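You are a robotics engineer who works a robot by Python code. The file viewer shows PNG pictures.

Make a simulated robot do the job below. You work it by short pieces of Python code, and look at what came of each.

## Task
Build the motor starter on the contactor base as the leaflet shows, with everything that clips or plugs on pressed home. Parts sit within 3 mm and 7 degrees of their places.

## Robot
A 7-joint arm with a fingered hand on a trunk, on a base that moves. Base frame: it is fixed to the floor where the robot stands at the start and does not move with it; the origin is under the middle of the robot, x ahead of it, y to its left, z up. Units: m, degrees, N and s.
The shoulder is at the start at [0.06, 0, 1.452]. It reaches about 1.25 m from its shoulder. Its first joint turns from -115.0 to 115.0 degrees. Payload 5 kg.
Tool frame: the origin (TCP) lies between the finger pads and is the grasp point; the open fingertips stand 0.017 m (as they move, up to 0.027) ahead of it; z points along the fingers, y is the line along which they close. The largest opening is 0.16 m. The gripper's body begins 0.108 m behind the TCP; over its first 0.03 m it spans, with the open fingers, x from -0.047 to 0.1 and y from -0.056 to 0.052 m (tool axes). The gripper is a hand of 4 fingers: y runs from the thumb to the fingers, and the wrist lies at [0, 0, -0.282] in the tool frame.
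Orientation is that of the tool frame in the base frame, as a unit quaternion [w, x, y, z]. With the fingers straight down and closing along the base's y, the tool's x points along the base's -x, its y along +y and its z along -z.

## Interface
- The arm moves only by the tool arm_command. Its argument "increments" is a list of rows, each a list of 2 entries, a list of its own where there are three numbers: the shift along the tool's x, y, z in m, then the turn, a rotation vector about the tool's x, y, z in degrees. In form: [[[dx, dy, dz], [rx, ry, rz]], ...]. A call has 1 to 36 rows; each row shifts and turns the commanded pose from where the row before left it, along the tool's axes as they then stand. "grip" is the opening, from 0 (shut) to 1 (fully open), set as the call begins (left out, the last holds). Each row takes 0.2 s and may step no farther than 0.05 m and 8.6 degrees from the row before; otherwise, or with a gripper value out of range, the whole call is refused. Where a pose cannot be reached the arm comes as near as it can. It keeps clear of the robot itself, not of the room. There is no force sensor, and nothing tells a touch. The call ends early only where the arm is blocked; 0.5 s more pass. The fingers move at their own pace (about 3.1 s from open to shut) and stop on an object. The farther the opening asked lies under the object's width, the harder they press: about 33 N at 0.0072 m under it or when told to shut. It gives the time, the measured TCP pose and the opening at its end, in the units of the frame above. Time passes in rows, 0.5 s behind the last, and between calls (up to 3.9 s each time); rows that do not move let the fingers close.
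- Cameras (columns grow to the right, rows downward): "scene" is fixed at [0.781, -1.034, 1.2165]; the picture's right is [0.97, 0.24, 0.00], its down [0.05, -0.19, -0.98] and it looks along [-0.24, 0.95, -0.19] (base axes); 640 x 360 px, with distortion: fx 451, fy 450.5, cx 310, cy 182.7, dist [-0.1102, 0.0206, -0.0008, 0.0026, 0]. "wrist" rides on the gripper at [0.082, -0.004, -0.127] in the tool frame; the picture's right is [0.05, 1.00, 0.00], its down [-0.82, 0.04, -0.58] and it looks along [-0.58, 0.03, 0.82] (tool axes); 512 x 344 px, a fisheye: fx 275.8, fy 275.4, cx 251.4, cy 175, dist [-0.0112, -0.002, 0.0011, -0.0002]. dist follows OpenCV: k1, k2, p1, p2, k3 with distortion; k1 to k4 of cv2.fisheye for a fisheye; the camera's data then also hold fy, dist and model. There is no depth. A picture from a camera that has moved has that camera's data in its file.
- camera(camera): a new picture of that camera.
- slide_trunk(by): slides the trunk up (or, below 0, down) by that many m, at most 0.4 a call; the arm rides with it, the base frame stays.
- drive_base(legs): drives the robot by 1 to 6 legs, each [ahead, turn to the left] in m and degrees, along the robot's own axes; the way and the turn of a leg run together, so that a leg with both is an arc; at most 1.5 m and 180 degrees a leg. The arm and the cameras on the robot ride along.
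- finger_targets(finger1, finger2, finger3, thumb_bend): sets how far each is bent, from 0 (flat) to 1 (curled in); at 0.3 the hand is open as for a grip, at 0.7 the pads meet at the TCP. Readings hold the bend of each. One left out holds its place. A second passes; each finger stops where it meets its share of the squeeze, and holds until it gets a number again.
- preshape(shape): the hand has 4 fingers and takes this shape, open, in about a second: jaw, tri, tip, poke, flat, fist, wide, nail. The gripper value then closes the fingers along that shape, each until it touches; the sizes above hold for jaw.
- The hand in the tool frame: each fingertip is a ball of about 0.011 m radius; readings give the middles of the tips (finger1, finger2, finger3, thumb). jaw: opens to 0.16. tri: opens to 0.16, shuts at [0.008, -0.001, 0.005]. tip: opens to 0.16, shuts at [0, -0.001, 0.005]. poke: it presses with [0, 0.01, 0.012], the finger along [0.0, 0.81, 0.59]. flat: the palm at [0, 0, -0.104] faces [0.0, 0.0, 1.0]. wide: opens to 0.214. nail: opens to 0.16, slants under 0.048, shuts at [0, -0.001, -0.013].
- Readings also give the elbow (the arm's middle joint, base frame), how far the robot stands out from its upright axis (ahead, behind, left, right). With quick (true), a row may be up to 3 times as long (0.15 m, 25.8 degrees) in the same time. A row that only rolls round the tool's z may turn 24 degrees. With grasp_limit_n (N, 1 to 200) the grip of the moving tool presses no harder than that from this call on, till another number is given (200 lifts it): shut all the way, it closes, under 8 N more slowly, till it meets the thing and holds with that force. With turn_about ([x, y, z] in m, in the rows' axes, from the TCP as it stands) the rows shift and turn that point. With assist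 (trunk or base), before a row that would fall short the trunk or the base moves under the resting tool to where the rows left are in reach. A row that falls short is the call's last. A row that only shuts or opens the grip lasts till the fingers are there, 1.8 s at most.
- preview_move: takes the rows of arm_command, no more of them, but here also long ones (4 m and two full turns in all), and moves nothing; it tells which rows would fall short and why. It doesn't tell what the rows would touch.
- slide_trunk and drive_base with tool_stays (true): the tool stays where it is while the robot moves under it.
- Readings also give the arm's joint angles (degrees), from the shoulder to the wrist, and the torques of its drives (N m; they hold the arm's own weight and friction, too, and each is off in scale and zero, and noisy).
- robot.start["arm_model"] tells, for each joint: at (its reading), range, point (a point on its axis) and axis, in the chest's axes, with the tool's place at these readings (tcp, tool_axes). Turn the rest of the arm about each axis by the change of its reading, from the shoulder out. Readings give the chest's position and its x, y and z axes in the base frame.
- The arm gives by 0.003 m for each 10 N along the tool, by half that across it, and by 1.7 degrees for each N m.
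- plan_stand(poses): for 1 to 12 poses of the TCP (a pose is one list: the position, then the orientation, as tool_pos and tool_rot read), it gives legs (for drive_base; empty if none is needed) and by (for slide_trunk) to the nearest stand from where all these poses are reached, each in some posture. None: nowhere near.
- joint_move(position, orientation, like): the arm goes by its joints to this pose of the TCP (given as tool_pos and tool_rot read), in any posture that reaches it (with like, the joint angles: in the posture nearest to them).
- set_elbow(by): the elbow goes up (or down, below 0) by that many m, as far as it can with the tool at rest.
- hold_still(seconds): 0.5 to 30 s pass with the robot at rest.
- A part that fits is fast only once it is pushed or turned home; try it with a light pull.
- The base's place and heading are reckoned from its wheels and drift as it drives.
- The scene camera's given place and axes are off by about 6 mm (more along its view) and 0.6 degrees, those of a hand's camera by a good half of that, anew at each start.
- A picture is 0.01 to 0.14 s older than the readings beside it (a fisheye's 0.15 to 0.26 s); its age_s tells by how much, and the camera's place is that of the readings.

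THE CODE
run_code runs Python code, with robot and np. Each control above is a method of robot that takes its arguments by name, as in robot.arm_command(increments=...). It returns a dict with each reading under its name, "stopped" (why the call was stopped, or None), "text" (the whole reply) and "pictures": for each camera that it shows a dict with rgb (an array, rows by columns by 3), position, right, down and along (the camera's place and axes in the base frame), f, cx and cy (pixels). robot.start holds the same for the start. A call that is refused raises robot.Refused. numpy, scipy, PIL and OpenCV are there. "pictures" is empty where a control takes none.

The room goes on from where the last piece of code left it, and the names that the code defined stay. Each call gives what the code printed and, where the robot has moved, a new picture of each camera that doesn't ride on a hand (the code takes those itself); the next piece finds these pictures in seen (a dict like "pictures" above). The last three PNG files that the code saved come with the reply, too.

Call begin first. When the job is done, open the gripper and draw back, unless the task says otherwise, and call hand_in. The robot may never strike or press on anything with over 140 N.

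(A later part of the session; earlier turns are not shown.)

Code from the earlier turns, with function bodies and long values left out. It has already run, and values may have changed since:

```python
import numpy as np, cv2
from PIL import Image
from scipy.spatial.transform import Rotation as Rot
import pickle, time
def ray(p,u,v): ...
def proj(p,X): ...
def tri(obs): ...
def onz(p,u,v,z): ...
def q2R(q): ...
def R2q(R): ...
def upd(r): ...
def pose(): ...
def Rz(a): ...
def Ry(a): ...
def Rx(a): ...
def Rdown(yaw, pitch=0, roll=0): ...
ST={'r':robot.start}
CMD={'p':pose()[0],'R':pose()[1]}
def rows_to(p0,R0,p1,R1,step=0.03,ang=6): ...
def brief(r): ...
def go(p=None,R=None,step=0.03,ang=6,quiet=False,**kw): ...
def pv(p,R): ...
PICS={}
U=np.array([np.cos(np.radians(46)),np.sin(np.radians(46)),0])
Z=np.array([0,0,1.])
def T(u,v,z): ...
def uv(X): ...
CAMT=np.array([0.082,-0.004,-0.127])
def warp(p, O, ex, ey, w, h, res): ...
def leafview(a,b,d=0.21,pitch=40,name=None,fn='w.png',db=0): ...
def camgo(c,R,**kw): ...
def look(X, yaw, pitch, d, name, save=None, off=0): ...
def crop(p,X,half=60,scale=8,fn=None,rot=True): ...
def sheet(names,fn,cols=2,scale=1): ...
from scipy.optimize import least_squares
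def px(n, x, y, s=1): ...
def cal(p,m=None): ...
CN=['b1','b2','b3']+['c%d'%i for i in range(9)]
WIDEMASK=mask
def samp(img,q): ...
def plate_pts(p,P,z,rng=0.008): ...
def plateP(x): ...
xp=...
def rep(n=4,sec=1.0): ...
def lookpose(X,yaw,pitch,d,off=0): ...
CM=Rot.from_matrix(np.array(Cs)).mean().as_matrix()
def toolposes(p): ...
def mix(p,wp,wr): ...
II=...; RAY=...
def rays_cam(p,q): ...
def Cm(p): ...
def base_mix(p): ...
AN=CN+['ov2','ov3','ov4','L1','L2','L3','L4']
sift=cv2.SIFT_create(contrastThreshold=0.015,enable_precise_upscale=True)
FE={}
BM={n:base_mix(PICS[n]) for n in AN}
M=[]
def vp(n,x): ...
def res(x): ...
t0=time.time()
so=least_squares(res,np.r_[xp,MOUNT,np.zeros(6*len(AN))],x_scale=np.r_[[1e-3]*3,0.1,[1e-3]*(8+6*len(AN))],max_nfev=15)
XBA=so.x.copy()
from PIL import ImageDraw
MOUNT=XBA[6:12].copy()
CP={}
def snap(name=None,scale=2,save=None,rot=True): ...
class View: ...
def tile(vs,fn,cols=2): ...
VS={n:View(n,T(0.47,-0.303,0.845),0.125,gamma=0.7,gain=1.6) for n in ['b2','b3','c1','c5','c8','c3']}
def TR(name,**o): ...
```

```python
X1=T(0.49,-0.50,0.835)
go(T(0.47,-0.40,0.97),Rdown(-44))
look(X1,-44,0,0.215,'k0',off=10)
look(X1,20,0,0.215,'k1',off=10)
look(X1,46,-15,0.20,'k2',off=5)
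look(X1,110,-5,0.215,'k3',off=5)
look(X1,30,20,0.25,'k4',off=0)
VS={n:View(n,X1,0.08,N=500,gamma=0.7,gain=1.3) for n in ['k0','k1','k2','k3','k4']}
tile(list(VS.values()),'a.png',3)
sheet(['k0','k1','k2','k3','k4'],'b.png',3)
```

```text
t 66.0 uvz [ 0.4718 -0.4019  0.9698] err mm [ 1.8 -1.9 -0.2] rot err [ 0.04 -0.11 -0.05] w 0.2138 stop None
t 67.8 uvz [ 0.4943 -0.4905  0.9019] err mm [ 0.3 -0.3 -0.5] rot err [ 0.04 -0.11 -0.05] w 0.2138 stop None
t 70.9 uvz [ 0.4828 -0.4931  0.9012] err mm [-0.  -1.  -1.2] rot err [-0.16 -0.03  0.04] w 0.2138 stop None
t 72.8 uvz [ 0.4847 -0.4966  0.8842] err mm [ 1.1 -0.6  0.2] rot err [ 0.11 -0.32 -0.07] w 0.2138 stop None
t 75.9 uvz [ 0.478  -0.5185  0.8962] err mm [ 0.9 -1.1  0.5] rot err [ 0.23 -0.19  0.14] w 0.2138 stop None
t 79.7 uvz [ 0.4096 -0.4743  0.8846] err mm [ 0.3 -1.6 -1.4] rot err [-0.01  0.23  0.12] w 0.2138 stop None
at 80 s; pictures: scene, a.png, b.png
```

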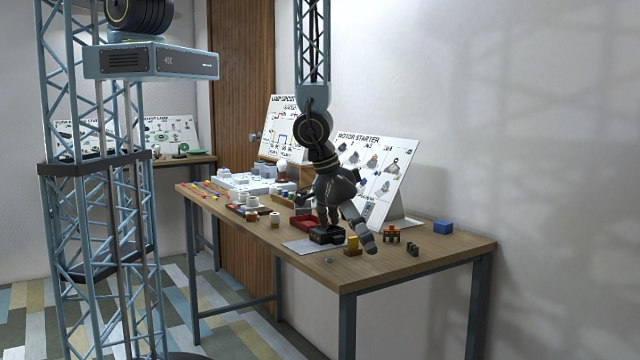

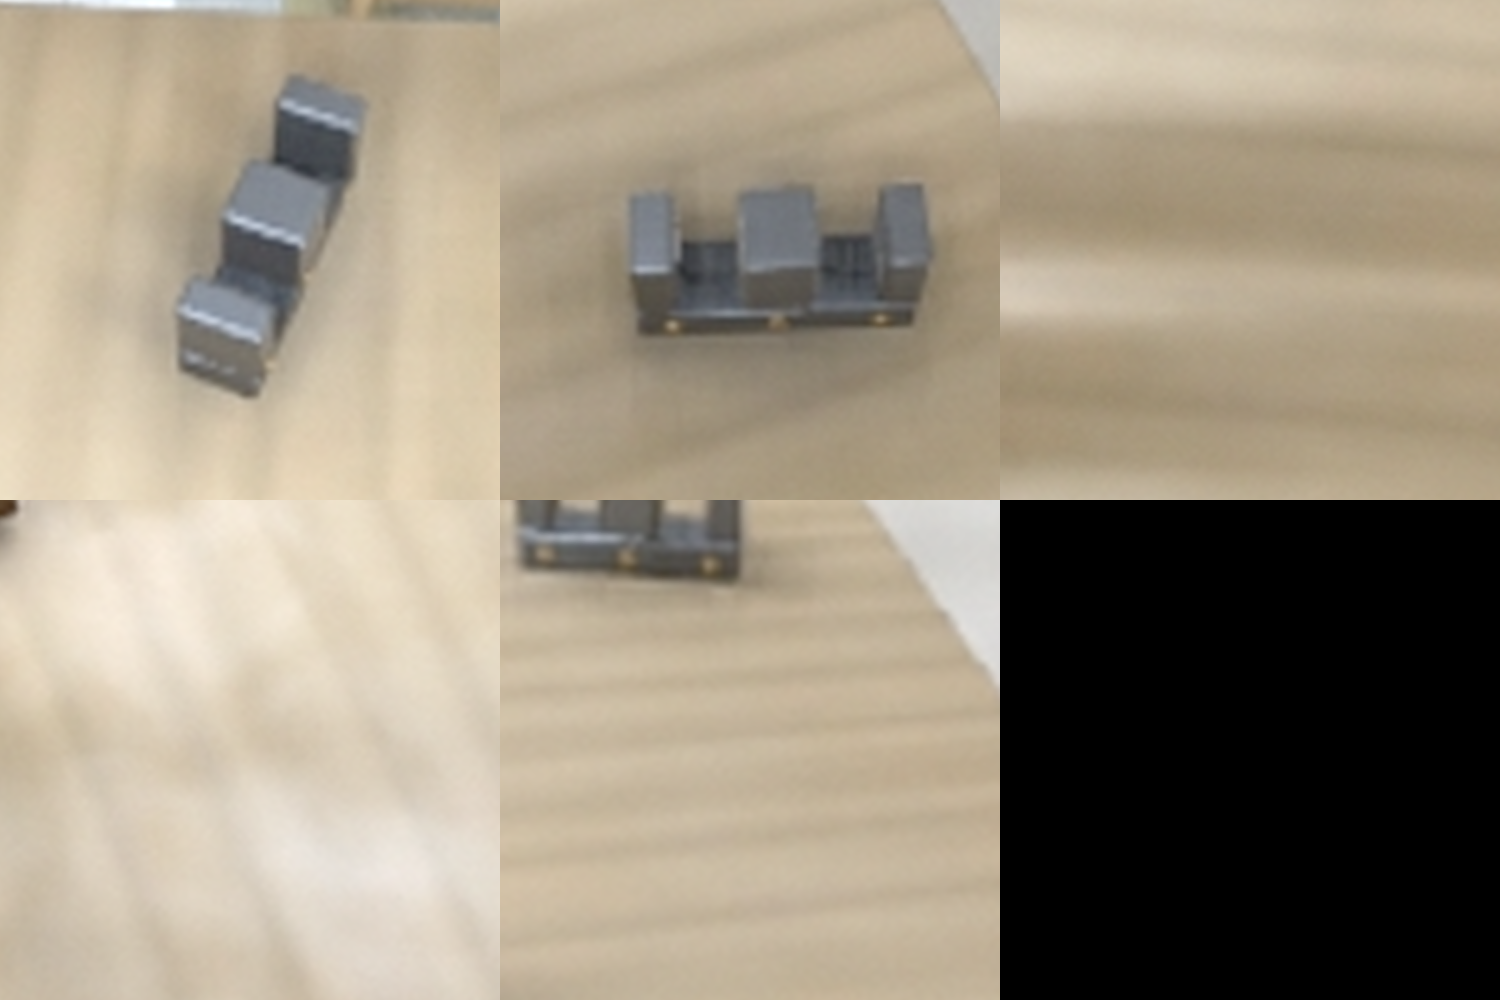

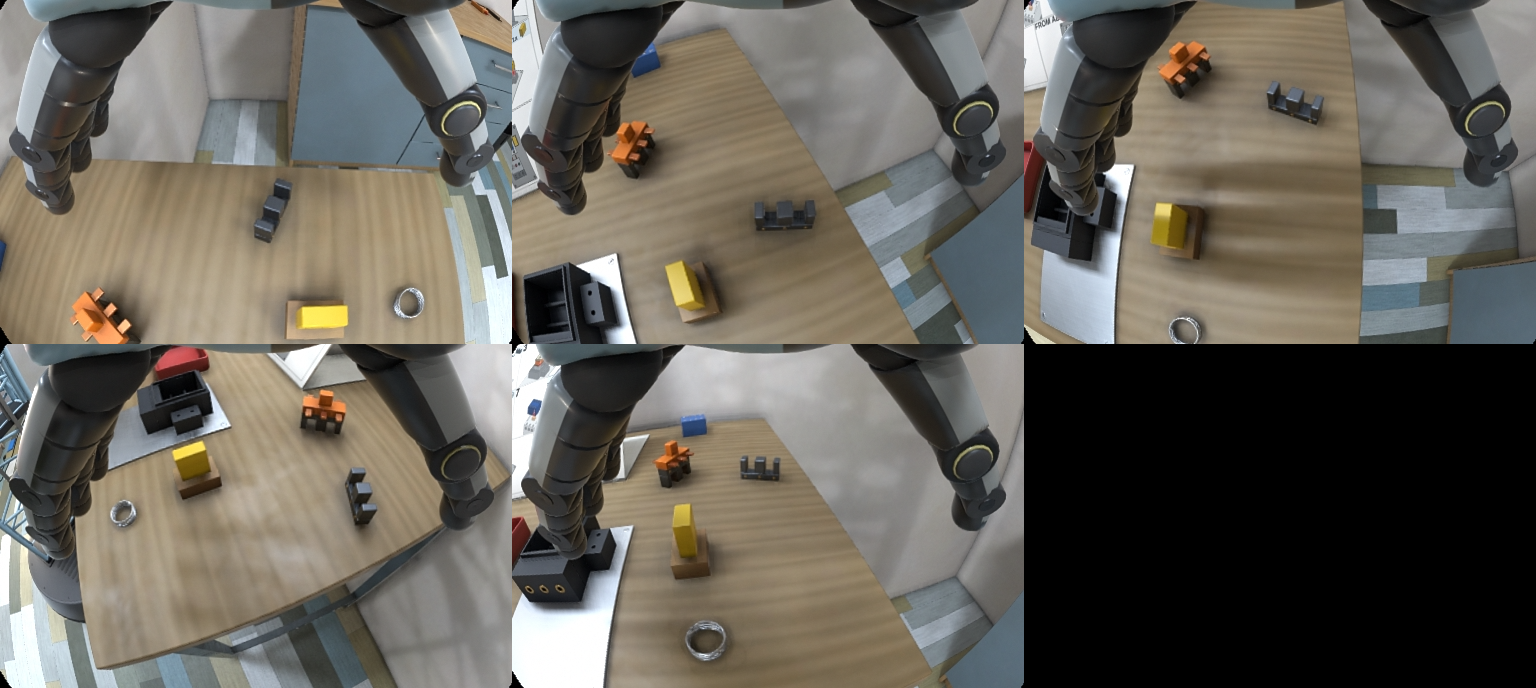

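```python
go(T(0.46,-0.48,0.94),Rdown(30,0))
X1,e=tri([px('k2',1294-1024,100),px('k3',362,491-344),px('k4',760-512,463-344)]); print(uv(X1),e)
X1[2]=0.835
look(X1,25,0,0.215,'k5',off=10)
look(X1,-44,0,0.225,'k6',off=10)
look(X1,25,15,0.26,'k7',off=0)
VS={n:View(n,X1,0.07,N=500,gamma=0.7,gain=1.3) for n in ['k2','k3','k4','k5','k6','k7']}
tile(list(VS.values()),'a.png',3)
```

```text
t 81.0 uvz [ 0.4608 -0.4827  0.9392] err mm [ 0.8 -2.7 -0.8] rot err [ 0.1  -0.06  0.02] w 0.2138 stop None
[ 0.5729 -0.501   0.8462] [0.0072, 0.0062, 0.002]
t 82.7 uvz [ 0.5653 -0.4952  0.9032] err mm [ 0.2 -1.5  0.8] rot err [0.16 0.03 0.07] w 0.2138 stop None
t 86.0 uvz [ 0.5778 -0.4877  0.9127] err mm [ 0.9 -0.8  1.3] rot err [-0.11 -0.04  0.1 ] w 0.2138 stop None
t 89.2 uvz [ 0.4929 -0.4657  0.9   ] err mm [0.7 0.  0.4] rot err [-0.16  0.03  0.02] w 0.2138 stop None
at 89 s; pictures: scene, a.png
```

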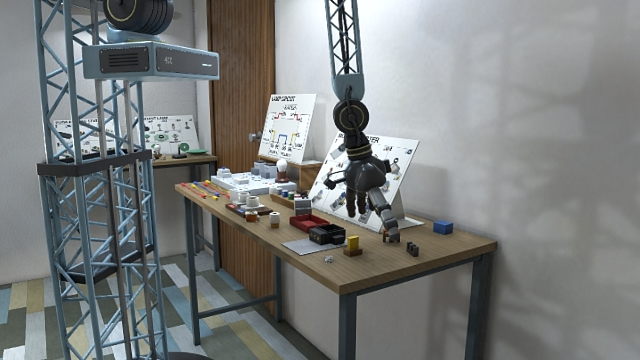

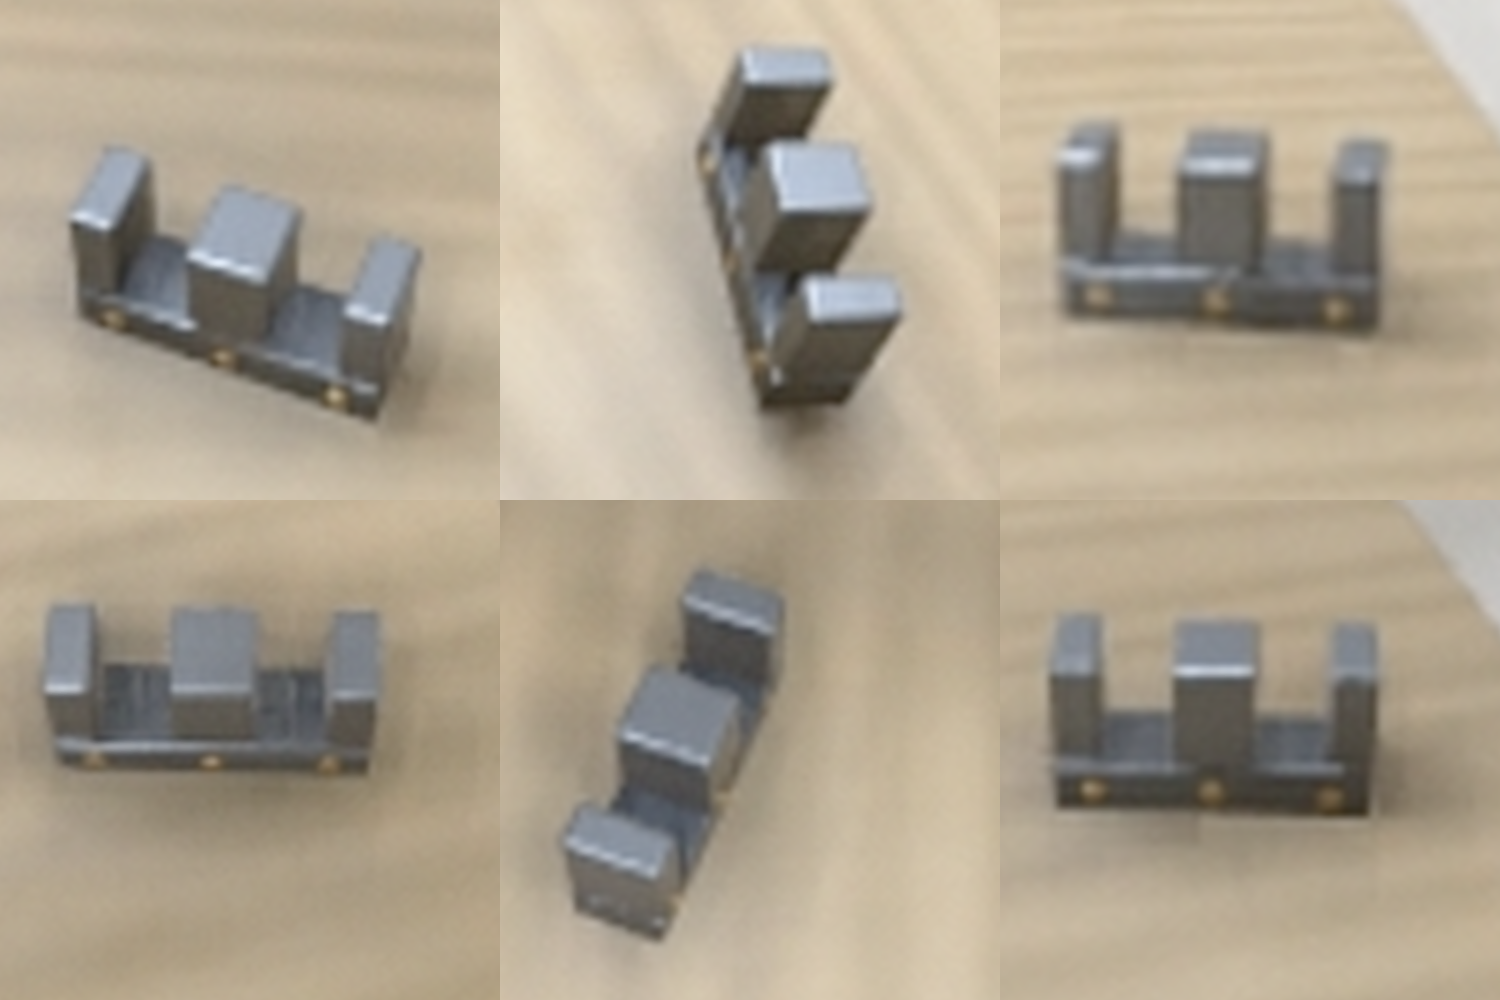

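```python
def TR(name,**o):
    X,e=tri([VS[k].obs(x%VS[k].N,y%VS[k].N) for k,(x,y) in o.items()]); print(name,np.round(uv(X)*1000,1),np.round(np.array(e)*1000,1)); return X
a=TR('L front top',k2=(70,218),k4=(1058,155),k5=(45,689),k6=(565,831),k7=(1050,672),k3=(803,320))
b=TR('R front top',k2=(388,322),k4=(1380,178),k5=(380,699),k6=(783,593),k7=(1376,679),k3=(742,48))
```

```text
L front top [ 593.1 -483.8  830.1] [13.9 13.4  7.2  7.4  8.8 27.8]
R front top [ 559.1 -510.3  860.4] [14.   9.8  5.  10.5  4.4 22.7]
at 89 s; pictures: none, as the robot has not moved
```

```python
# corners: left = +v end, front = -u side
a=TR('L front top',k2=(70,218),k4=(1058,155),k5=(45,689),k6=(661,868),k7=(1050,672),k3=(742,48))
b=TR('R front top',k2=(388,322),k4=(1380,178),k5=(380,699),k6=(783,593),k7=(1376,679),k3=(808,318))
c=TR('L back top',k2=(108,147),k5=(52,603),k6=(565,831),k7=(1058,612),k3=(824,48))
d=TR('R back top',k2=(421,247),k5=(380,612),k6=(700,568),k7=(1375,622),k3=(903,316))
e1=TR('L front bot',k2=(80,318),k4=(1066,316),k5=(57,765),k6=(661,938),k7=(1057,807))
e2=TR('R front bot',k2=(377,421),k4=(1376,335),k5=(368,774),k7=(1369,815),k3=(760,410))
m1=TR('mid L front top',k2=(188,253),k5=(171,691),k7=(1174,672),k6=(712,762),k3=(762,145))
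m2=TR('mid R front top',k2=(266,278),k5=(255,694),k7=(1257,675),k3=(778,210))
r1=TR('rivet1',k2=(114,319),k4=(1099,296),k5=(95,760),k7=(1094,790))
r2=TR('rivet2',k2=(224,357),k4=(1216,301),k5=(212,763),k7=(1211,793))
r3=TR('rivet3',k2=(337,397),k4=(1336,309),k5=(330,766),k7=(1330,797))
cc=(a+b+c+d)/4; ax=(a-b+c-d); print(uv(cc),np.degrees(np.arctan2(ax[1],ax[0]))-90,np.degrees(np.arctan2(*(r1-r3)[1::-1]))-90,np.linalg.norm(ax)/2,np.linalg.norm(a-c),np.linalg.norm(b-d))
```

```text
L front top [ 581.8 -476.3  846.1] [10.2  1.9  3.1  2.8  1.9  1.8]
R front top [ 566.6 -518.4  845.5] [9.9 1.5 2.9 3.  2.6 1.1]
L back top [ 594.6 -480.9  845.2] [9.7 3.3 3.  2.7 1.7]
R back top [ 579.4 -523.5  844.2] [9.4 3.3 1.8 3.2 1.7]
L front bot [ 581.9 -476.   820.8] [10.2  1.8  4.   3.1  2.3]
R front bot [ 564.7 -518.4  822.4] [10.   1.6  4.2  2.6  2.3]
mid L front top [ 576.4 -492.3  844.9] [9.3 3.5 2.9 2.4 1.5]
mid R front top [ 571.2 -502.3  845.9] [8.6 4.1 2.9 1.8]
rivet1 [ 575.5 -480.3  827.9] [8.8 0.9 5.6 2.6]
rivet2 [ 569.7 -496.   828.1] [8.9 1.1 5.5 2.7]
rivet3 [ 564.  -511.9  828. ] [9.  1.1 5.5 2.8]
[ 0.5806 -0.4998  0.8453] 26.292524543155082 25.87703600072159 0.04503165267309425 0.013661418947559264 0.013775818970885478
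at 89 s; pictures: none, as the robot has not moved
```

```python
a=TR('L front top',k4=(1058,155),k5=(45,689),k6=(661,868),k7=(1050,672),k3=(742,48))
b=TR('R front top',k4=(1380,178),k5=(380,699),k6=(783,593),k7=(1376,679),k3=(808,318))
c=TR('L back top',k5=(52,603),k6=(565,831),k7=(1058,612),k3=(824,48))
d=TR('R back top',k5=(380,612),k6=(700,568),k7=(1375,622),k3=(903,316))
e1=TR('L front bot',k4=(1066,316),k5=(57,765),k6=(661,938),k7=(1057,807))
e2=TR('R front bot',k4=(1376,335),k5=(368,774),k7=(1369,815),k3=(760,410))
m1=TR('mid L front top',k5=(171,691),k7=(1174,672),k6=(712,762),k3=(762,145))
m2=TR('mid R front top',k5=(255,694),k7=(1257,675),k3=(778,210))
cc=(a+b+c+d)/4; ax=(a-b+c-d); print(uv(cc),np.degrees(np.arctan2(ax[1],ax[0]))-90,np.linalg.norm(ax)/2,np.linalg.norm(a-c),np.linalg.norm(b-d))
CORE=cc.copy()
go(T(0.45,-0.50,0.95),Rdown(104))
ims=[];ws=[]
for sh,g in [('tip',0.2),('tip',0.08),('nail',0.2),('nail',0.08),('tri',0.08),('jaw',0.08)]:
    if ST['r']['shape']!=sh: upd(robot.preshape(shape=sh))
    r=upd(robot.arm_command(increments=[[[0,0,0],[0,0,0]]]*14,grip=g))
    print(sh,g,r['gripper_width'],r['bend'],r['fingertips'])
    s=robot.camera(camera='scene')['pictures']['scene']
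    ims.append(View(s,CMD['p']+0.05*Z,0.3,N=500,gamma=0.7).im); snap('h%d'%len(ims))
tile(ims,'a.png',3); sheet(['h%d'%i for i in range(1,7)],'b.png',3)
```

```text
L front top [ 583.9 -476.3  847.2] [0.4 0.8 1.6 1.  0.6]
R front top [ 568.7 -518.2  846.5] [0.3 0.6 1.4 0.7 1.4]
L back top [ 596.1 -480.9  847.6] [0.9 1.4 0.9 1. ]
R back top [ 580.9 -522.8  846.7] [0.9 0.4 0.4 1.1]
L front bot [ 584.8 -476.1  821.8] [0.5 1.2 1.3 0.5]
R front bot [ 568.9 -518.4  821.5] [0.1 0.7 0.1 0.9]
mid L front top [ 577.9 -492.   847.3] [1.1 0.6 1.  1.3]
mid R front top [ 574.1 -502.1  846.8] [1.  0.2 1.2]
[ 0.5824 -0.4996  0.847 ] 26.0229852625736 0.044599000800360424 0.013070266448120572 0.013072272167671217
t 92.6 uvz [ 0.4515 -0.5014  0.9493] err mm [ 1.5 -1.4 -0.7] rot err [ 0.01 -0.11  0.22] w 0.2138 stop None
tip 0.2 0.0308 [0.01, 0.62, 0.01, 0.62] [[0.0295, 0.1242, -0.0155], [0.0001, 0.0264, 0.0061], [-0.0308, 0.124, -0.0146], [0.0007, -0.0295, 0.0044]]
tip 0.08 0.0126 [0.02, 0.67, 0.02, 0.67] [[0.0295, 0.1242, -0.0155], [0.0003, 0.0169, 0.006], [-0.0308, 0.124, -0.0146], [-0.0001, -0.0188, 0.0036]]
nail 0.2 0.0322 [0.02, 0.67, 0.03, 0.52] [[0.0295, 0.125, -0.0147], [0.0001, 0.0264, -0.012], [-0.0293, 0.122, -0.0119], [0.0007, -0.0288, -0.0148]]
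nail 0.08 0.0115 [0.01, 0.72, 0.02, 0.58] [[0.0295, 0.125, -0.0147], [0.0004, 0.0168, -0.0114], [-0.0301, 0.1242, -0.0151], [-0.0003, -0.019, -0.0138]]
tri 0.08 0.0132 [0.67, 0.67, 0.01, 0.66] [[0.0296, 0.0171, 0.0072], [0.0001, 0.0162, 0.0065], [-0.0301, 0.1251, -0.0148], [-0.0001, -0.0185, 0.0035]]
jaw 0.08 0.0138 [0.67, 0.67, 0.67, 0.66] [[0.03, 0.017, 0.0059], [0.0002, 0.017, 0.0066], [-0.0306, 0.0177, 0.0065], [0.0004, -0.0192, 0.0038]]
at 127 s; pictures: scene, a.png, b.png
```

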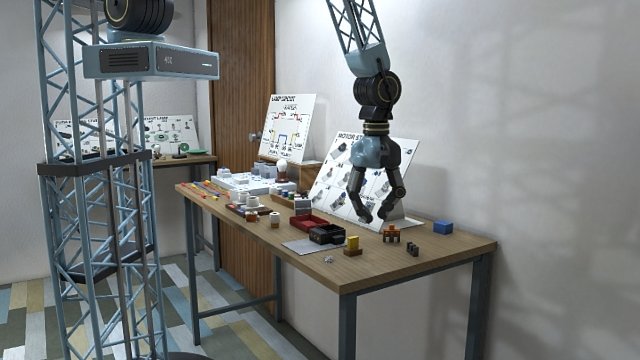

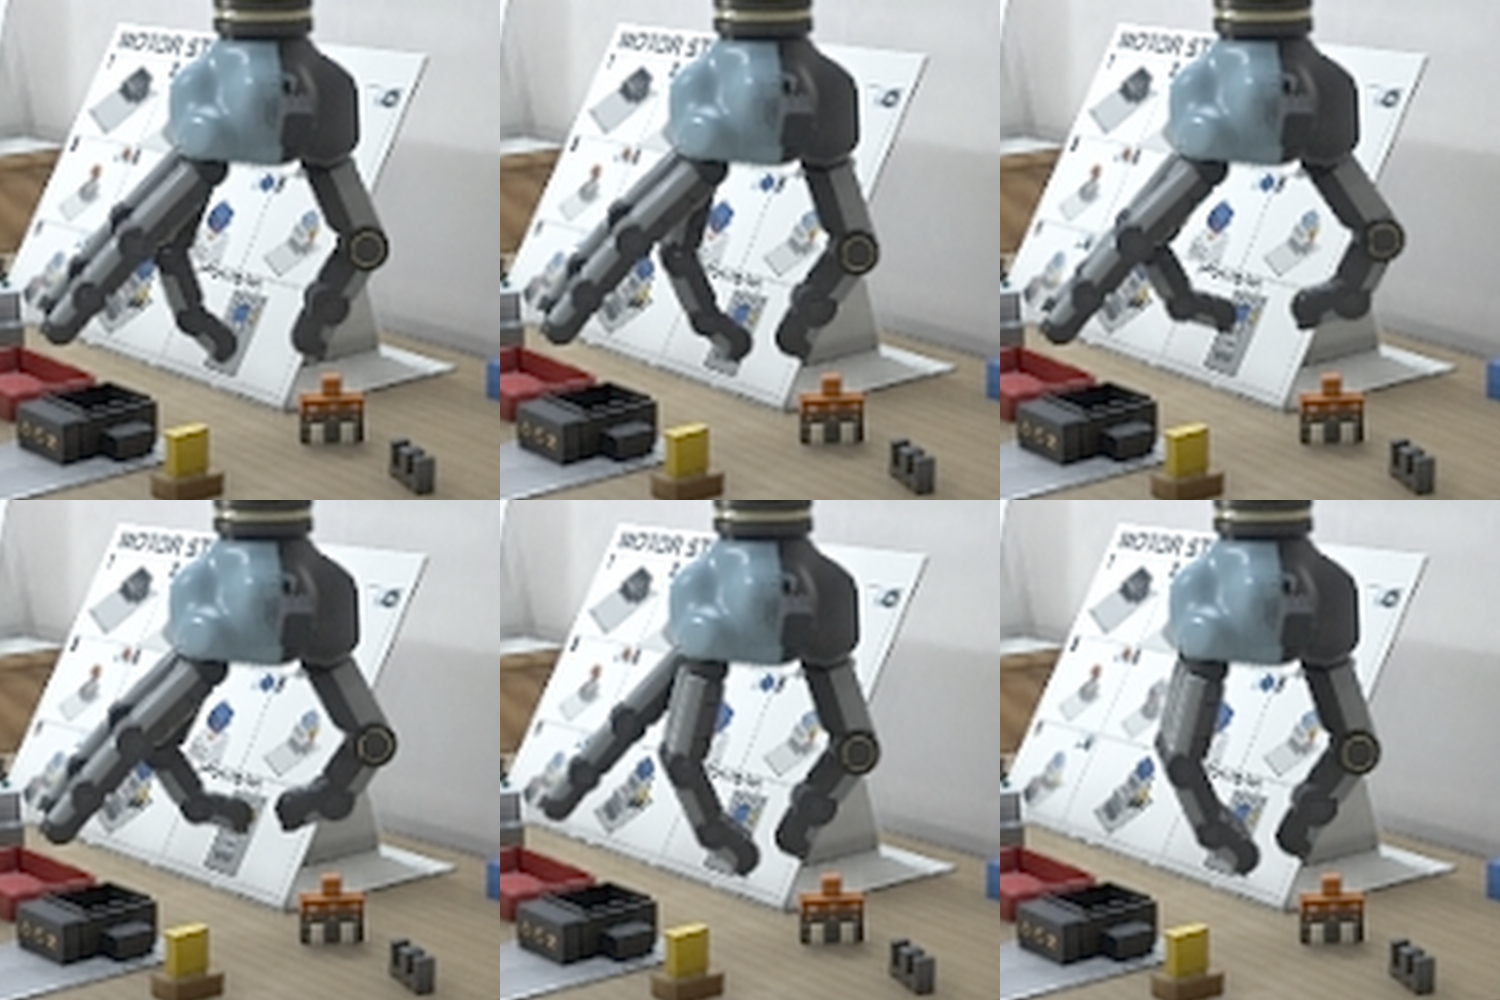

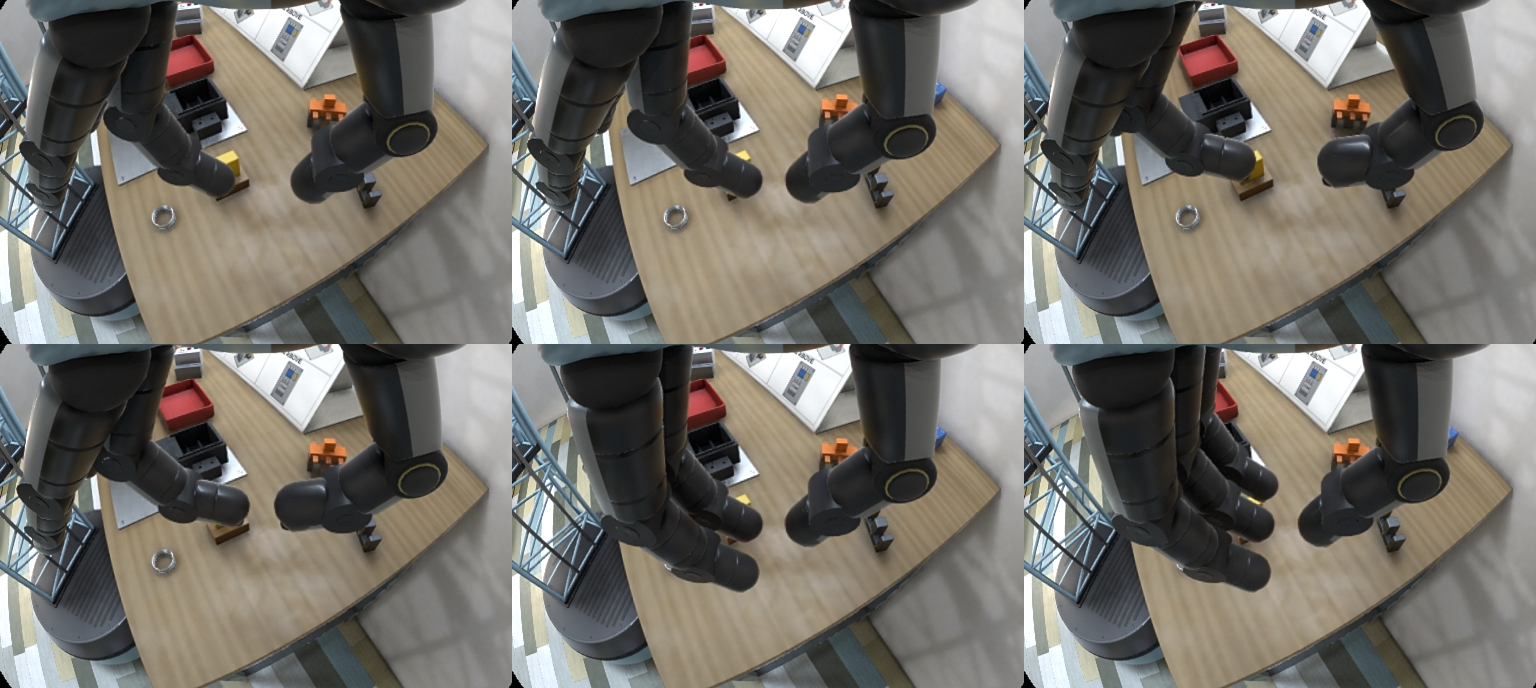

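```python
def grip(g,n=10,**kw):
    r=upd(robot.arm_command(increments=[[[0,0,0],[0,0,0]]]*n,grip=float(g),**kw)); return r
def scene(): return robot.camera(camera='scene')['pictures']['scene']
SHOW=np.array([0.66,-0.66,1.19])
go(T(0.45,-0.50,1.19),Rdown(104))
pv(SHOW,Rdown(104))
```

```text
t 128.6 uvz [ 0.4495 -0.5     1.1908] err mm [-0.5  0.   0.8] rot err [-0.01  0.11  0.22] w 0.0138 stop None
would fall short: row 1 (row 1: joint 7 at its end (1 is at the shoulder); short by 0.318 m and 0.0 degrees; another posture of the arm reaches the last pose; with assist the robot looks for a place from which the rows are in reach)
fingertips at the last pose, as now bent (base frame): [[0.654, -0.693, 1.184], [0.647, -0.664, 1.184], [0.64, -0.635, 1.184], [0.682, -0.655, 1.186]]
at 129 s; pictures: scene
```

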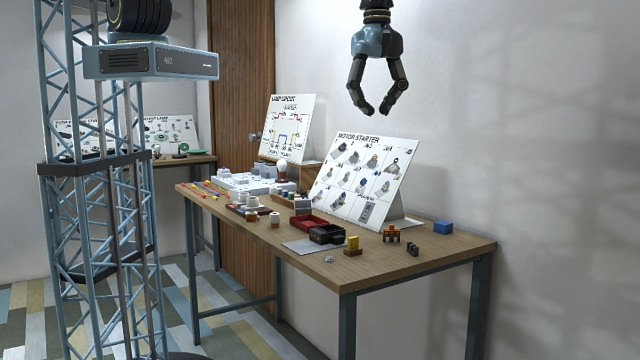

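```python
go(None,Rdown(14)); go(None,Rdown(-76))
pv(SHOW,Rdown(-76)); print(ST['r']['joint angles'])
```

```text
t 131.9 uvz [ 0.4514 -0.5017  1.1908] err mm [ 1.4 -1.7  0.8] rot err [0.23 0.11 0.25] w 0.0138 stop None
t 135.3 uvz [ 0.4514 -0.5009  1.1899] err mm [ 1.4 -0.9 -0.1] rot err [ 0.14 -0.22 -0.1 ] w 0.0138 stop None
every row is in reach
fingertips at the last pose, as now bent (base frame): [[0.673, -0.627, 1.184], [0.68, -0.656, 1.184], [0.687, -0.685, 1.184], [0.645, -0.665, 1.186]]
[-1.0, 35.5, -4.2, 111.3, 4.9, 33.2, -20.4]
at 135 s; pictures: scene
```

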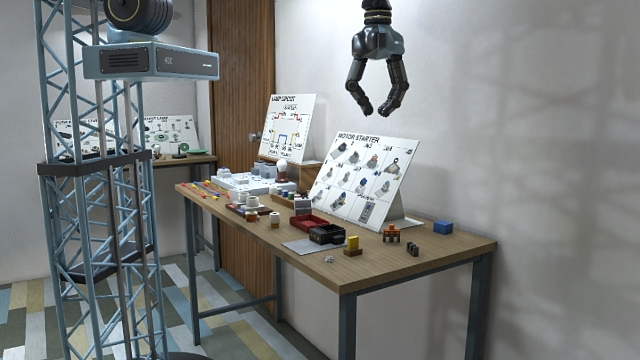

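```python
go(SHOW,Rdown(-76),step=0.04)
ims=[]; HS={}
for sh,g in [('tip',0.08),('nail',0.08)]:
    upd(robot.preshape(shape=sh)); r=grip(g,14); print(r['fingertips'],r['gripper_width'])
    s=scene(); HS[sh]=s
    v=View(s,CMD['p']+0.02*Z,0.13,N=780,gamma=0.55); ims.append(v.im); q=snap('h'+sh); ims.append(View(q,CMD['p'],0.13,N=780,gamma=0.55).im)
tile(ims,'a.png',2)
```

```text
t 139.1 uvz [-0.0129 -0.9347  1.1905] err mm [ 3.4 -1.5  0.5] rot err [0.   0.   0.13] w 0.0138 stop None
[[0.0295, 0.125, -0.0146], [-0.0006, 0.0173, 0.006], [-0.0296, 0.1249, -0.0148], [-0.0002, -0.0187, 0.0041]] 0.0128
[[0.0306, 0.1242, -0.0154], [0.0002, 0.0156, -0.0124], [-0.0296, 0.1249, -0.0148], [-0.0004, -0.0199, -0.0132]] 0.0123
at 153 s; pictures: scene, a.png
```

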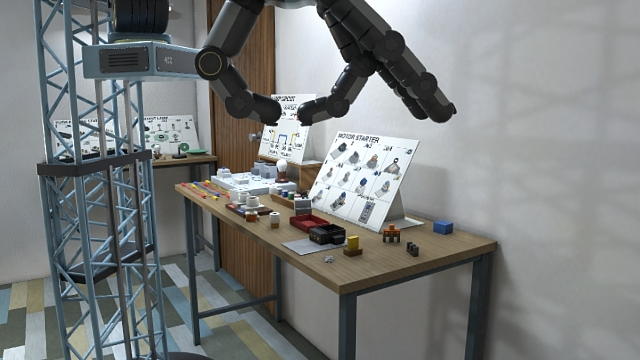

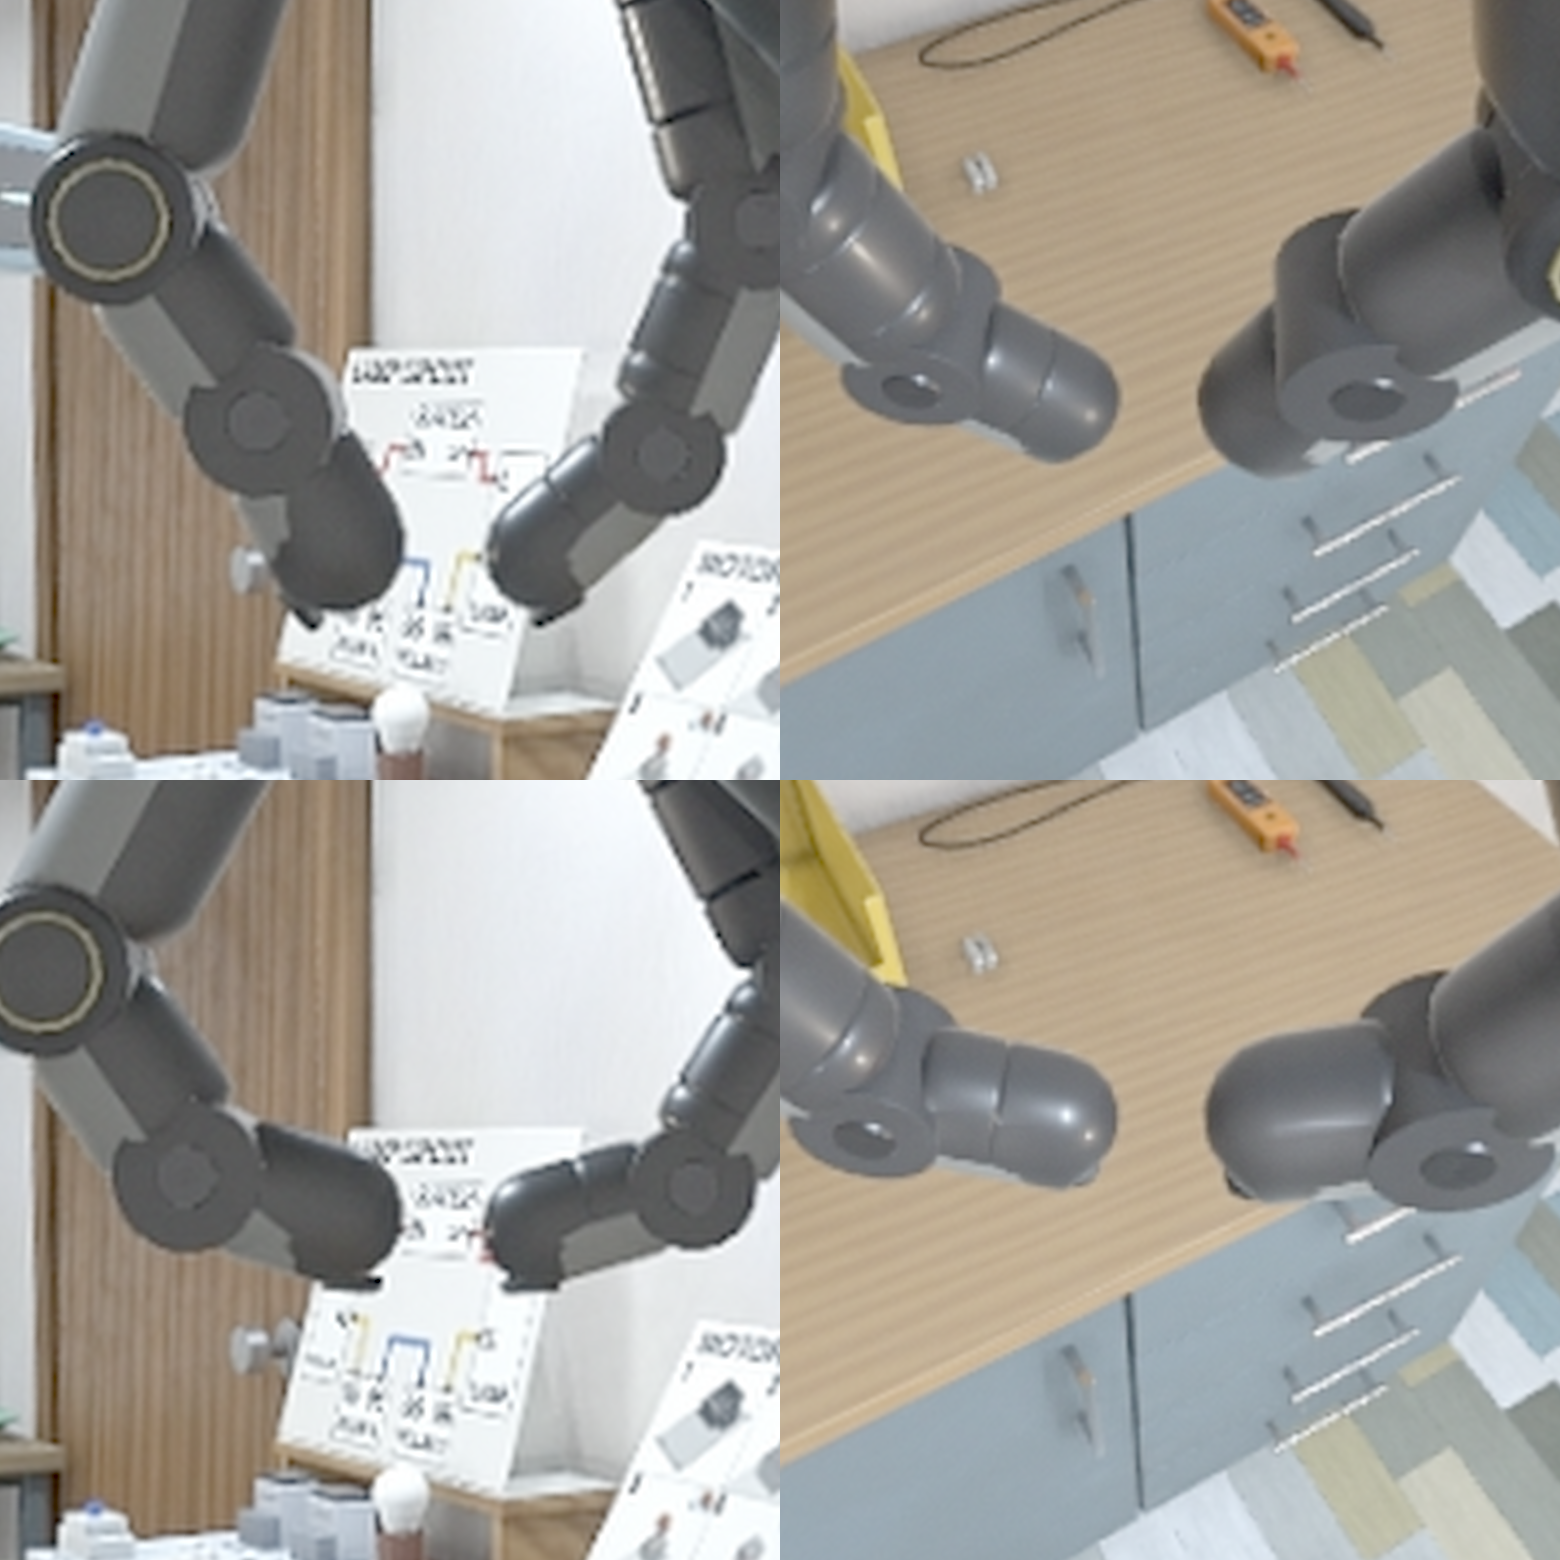

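```python
ims=[]
for n in ['htip','hnail']:
    q=CP[n]; v=View(q,q['t'],0.08,N=720,gamma=0.55)
    for tpt in q['tips'][[1,3]]:
        X=q['t']+q['R']@tpt; v.dot(X); c=v.pr(X)[0]; rr=0.011*v.f/np.linalg.norm(X-v.o)
        v.dr.ellipse([c[0]-rr,c[1]-rr,c[0]+rr,c[1]+rr],outline=(255,0,0))
    ims.append(v)
tile(ims,'a.png')
grip(0.16,4)
go(T(0.5,-0.50,1.1),Rdown(-64),step=0.04)
go(np.r_[CORE[:2],0.89]-0*U,Rdown(-64)); upd(robot.hold_still(seconds=0.5))
q=snap('g1',save='w.png')
def drawbox(v,c,yaw,L,W,z0,z1,col=(255,0,0),R=None):
    R=Rz(yaw) if R is None else R; c=np.array([c[0],c[1],c[2] if len(c)>2 else 0.])
    P=np.array([[sx*L/2,sy*W/2,zz] for zz in (z0,z1) for sx,sy in ((-1,-1),(1,-1),(1,1),(-1,1))])@R.T+c
    for i in range(4):
        v.line(P[i],P[(i+1)%4],col); v.line(P[4+i],P[4+(i+1)%4],col); v.line(P[i],P[4+i],col)
v=View(q,CORE,0.08,N=720,gamma=0.6); drawbox(v,CORE[:2],116,0.0446,0.013,0.822,0.847); v.im.save('b.png')
```

```text
t 158.9 uvz [ 0.5005 -0.4991  1.0979] err mm [ 0.5  0.9 -2.1] rot err [0.06 0.25 0.5 ] w 0.0245 stop None
t 161.0 uvz [ 0.5835 -0.4994  0.8878] err mm [ 1.1  0.1 -2.2] rot err [0.  0.  0.4] w 0.0245 stop None
at 162 s; pictures: scene, a.png, w.png, b.png
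```

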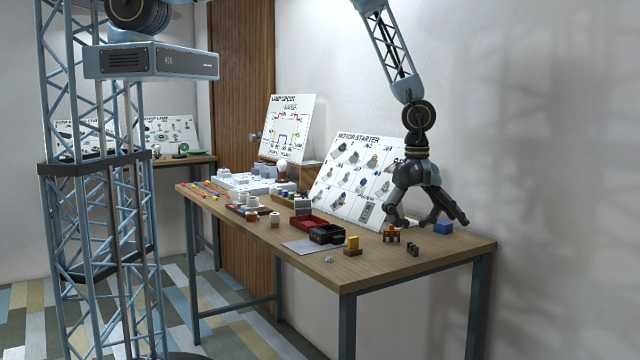

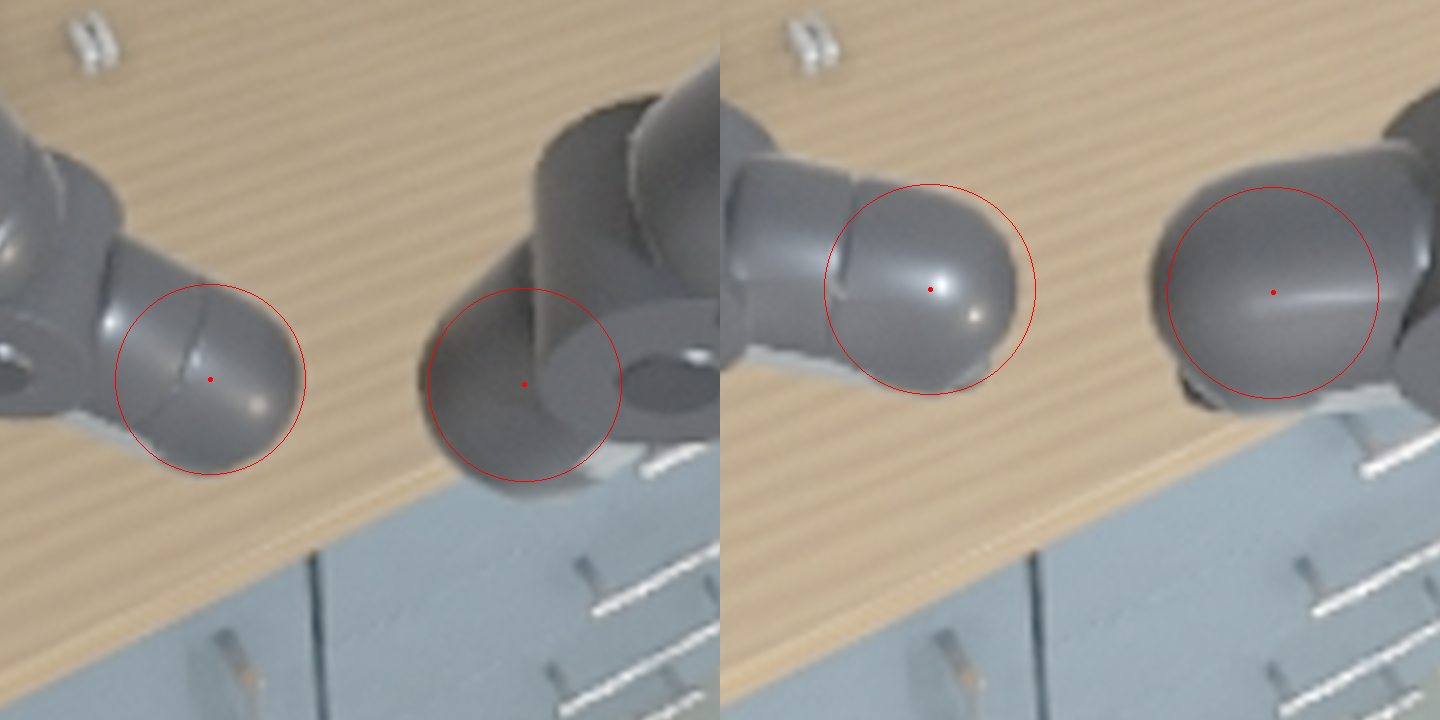

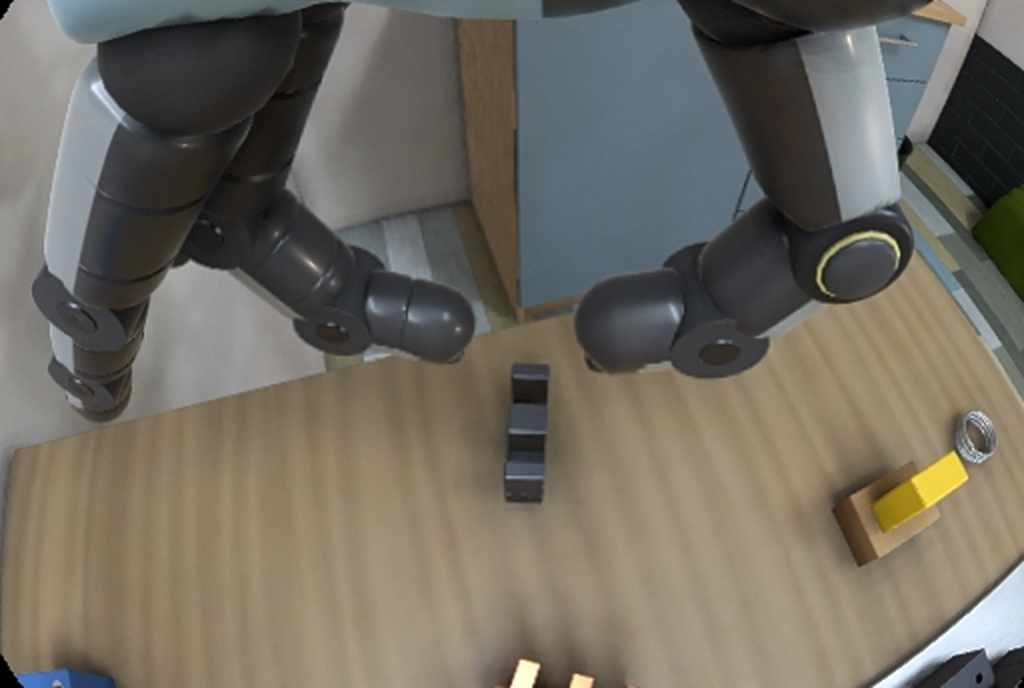

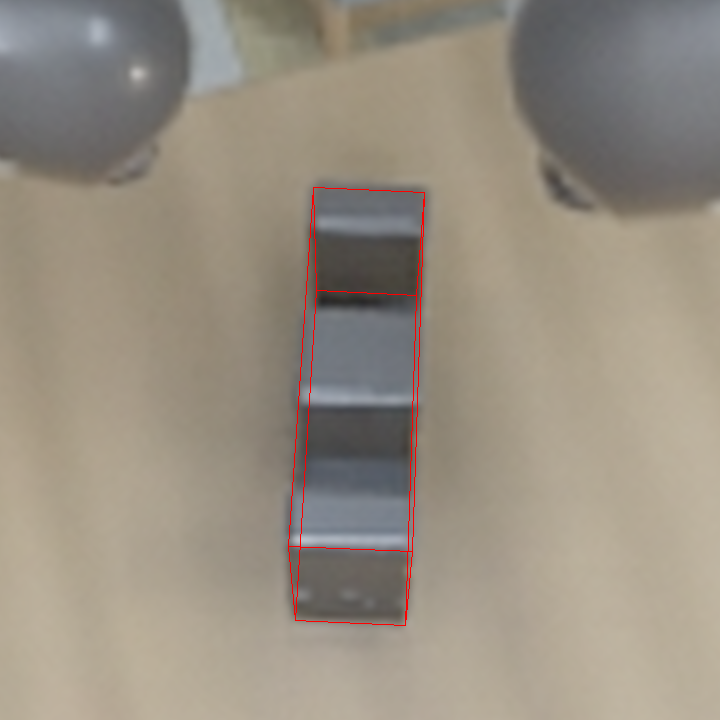

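```python
def est():
    q=snap(); return q['t'],q['R']
def settle(p,R=None,n=1,show=True):
    # go to p, estimate the pose from readings
    go(p,R,quiet=True); upd(robot.hold_still(seconds=0.5)); q=snap()
    if show: print('est-cmd mm',np.round(uv(q['t']-CMD['p'])*1000,1),'rot',np.round(uv(np.degrees(Rot.from_matrix(q['R']@CMD['R'].T).as_rotvec())),2))
    return q
go(np.r_[CORE[:2],0.86],step=0.015)
q=settle(np.r_[CORE[:2],0.8415])
def coreview(q,span=0.08):
    v=View(q,CORE,span,N=720,gamma=0.6); drawbox(v,CORE[:2],116,0.0446,0.013,0.822,0.847); return v
v1=coreview(q)
r=grip(0,14,grasp_limit_n=7); print(r['gripper_width'],r['fingertips'],r['bend'])
q=snap('g2'); v2=coreview(q); tile([v1,v2],'a.png')
```

```text
t 162.5 uvz [ 0.5843 -0.4997  0.8592] err mm [ 1.9 -0.2 -0.8] rot err [0.  0.  0.4] w 0.0245 stop None
est-cmd mm [ 0.7 -0.1 -0.5] rot [ 0.   -0.01  0.3 ]
0.0051 [[0.0292, 0.095, 0.0051], [0.0001, 0.0118, -0.0117], [-0.0303, 0.0949, 0.0043], [0.0002, -0.0177, -0.0141]] [0.27, 0.74, 0.26, 0.58]
at 169 s; pictures: scene, a.png
```

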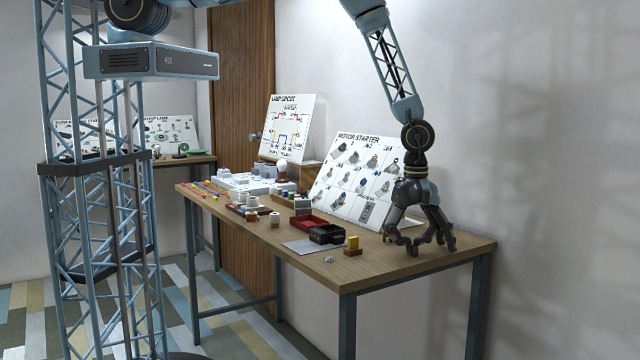

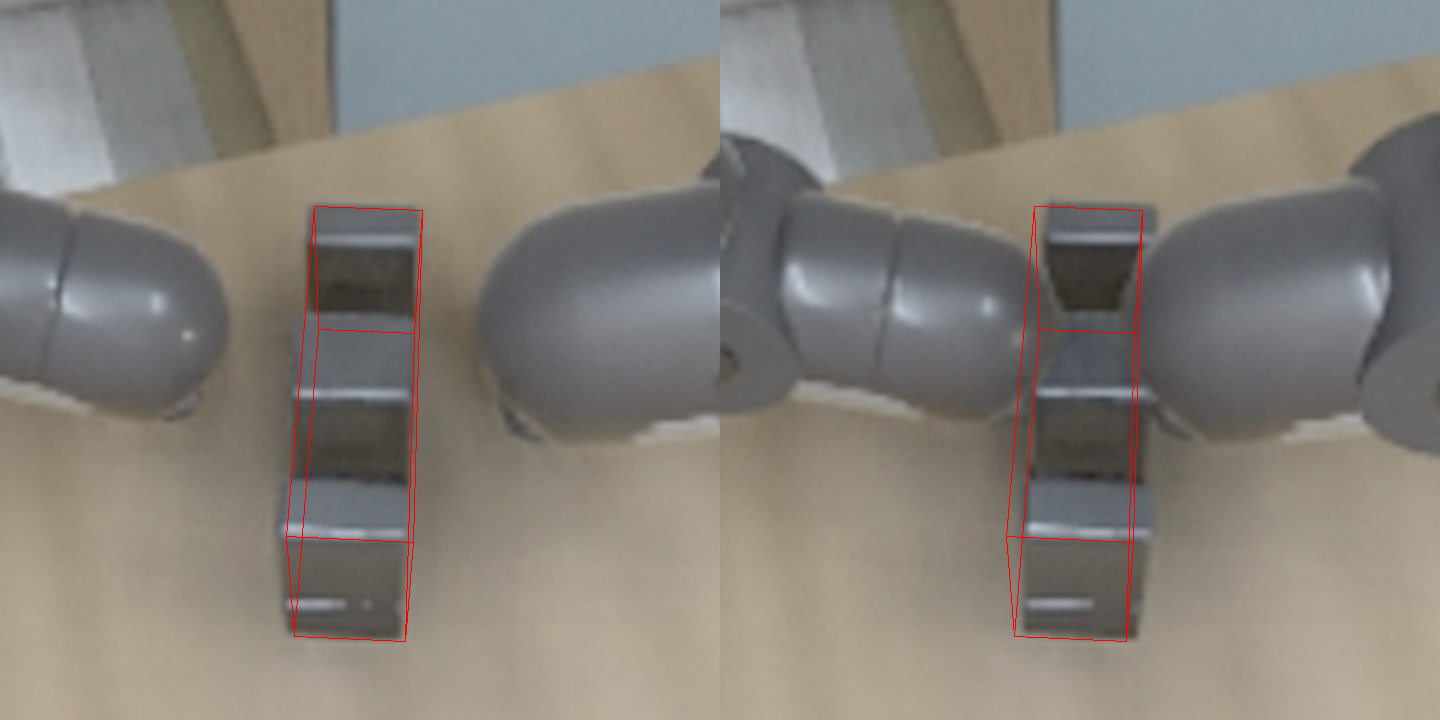

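```python
q=settle(CMD['p']+0.005*Z); r=ST['r']; print(r['gripper_width'],r['fingertips'],r['bend'])
def heldview(q,off,span=0.08,**kw):
    return View(q,q['t']+q['R']@np.array(off),span,N=720,gamma=0.6,**kw)
vs=[heldview(CP['g2'],[0,0,0]),heldview(q,[0,0,0])]
for v in vs:
    drawbox(v,v.p['t']+v.p['R']@np.array([0,-0.0022,0]),0,0.0446,0.013,-0.006,0.019,R=v.p['R'])
tile(vs,'a.png')
```

```text
est-cmd mm [ 0.6  0.  -1.2] rot [-0.02 -0.01  0.26]
0.005 [[0.0292, 0.095, 0.0051], [0.0001, 0.0118, -0.0117], [-0.0303, 0.0949, 0.0043], [0.0002, -0.0177, -0.0141]] [0.27, 0.74, 0.26, 0.58]
at 170 s; pictures: scene, a.png
```

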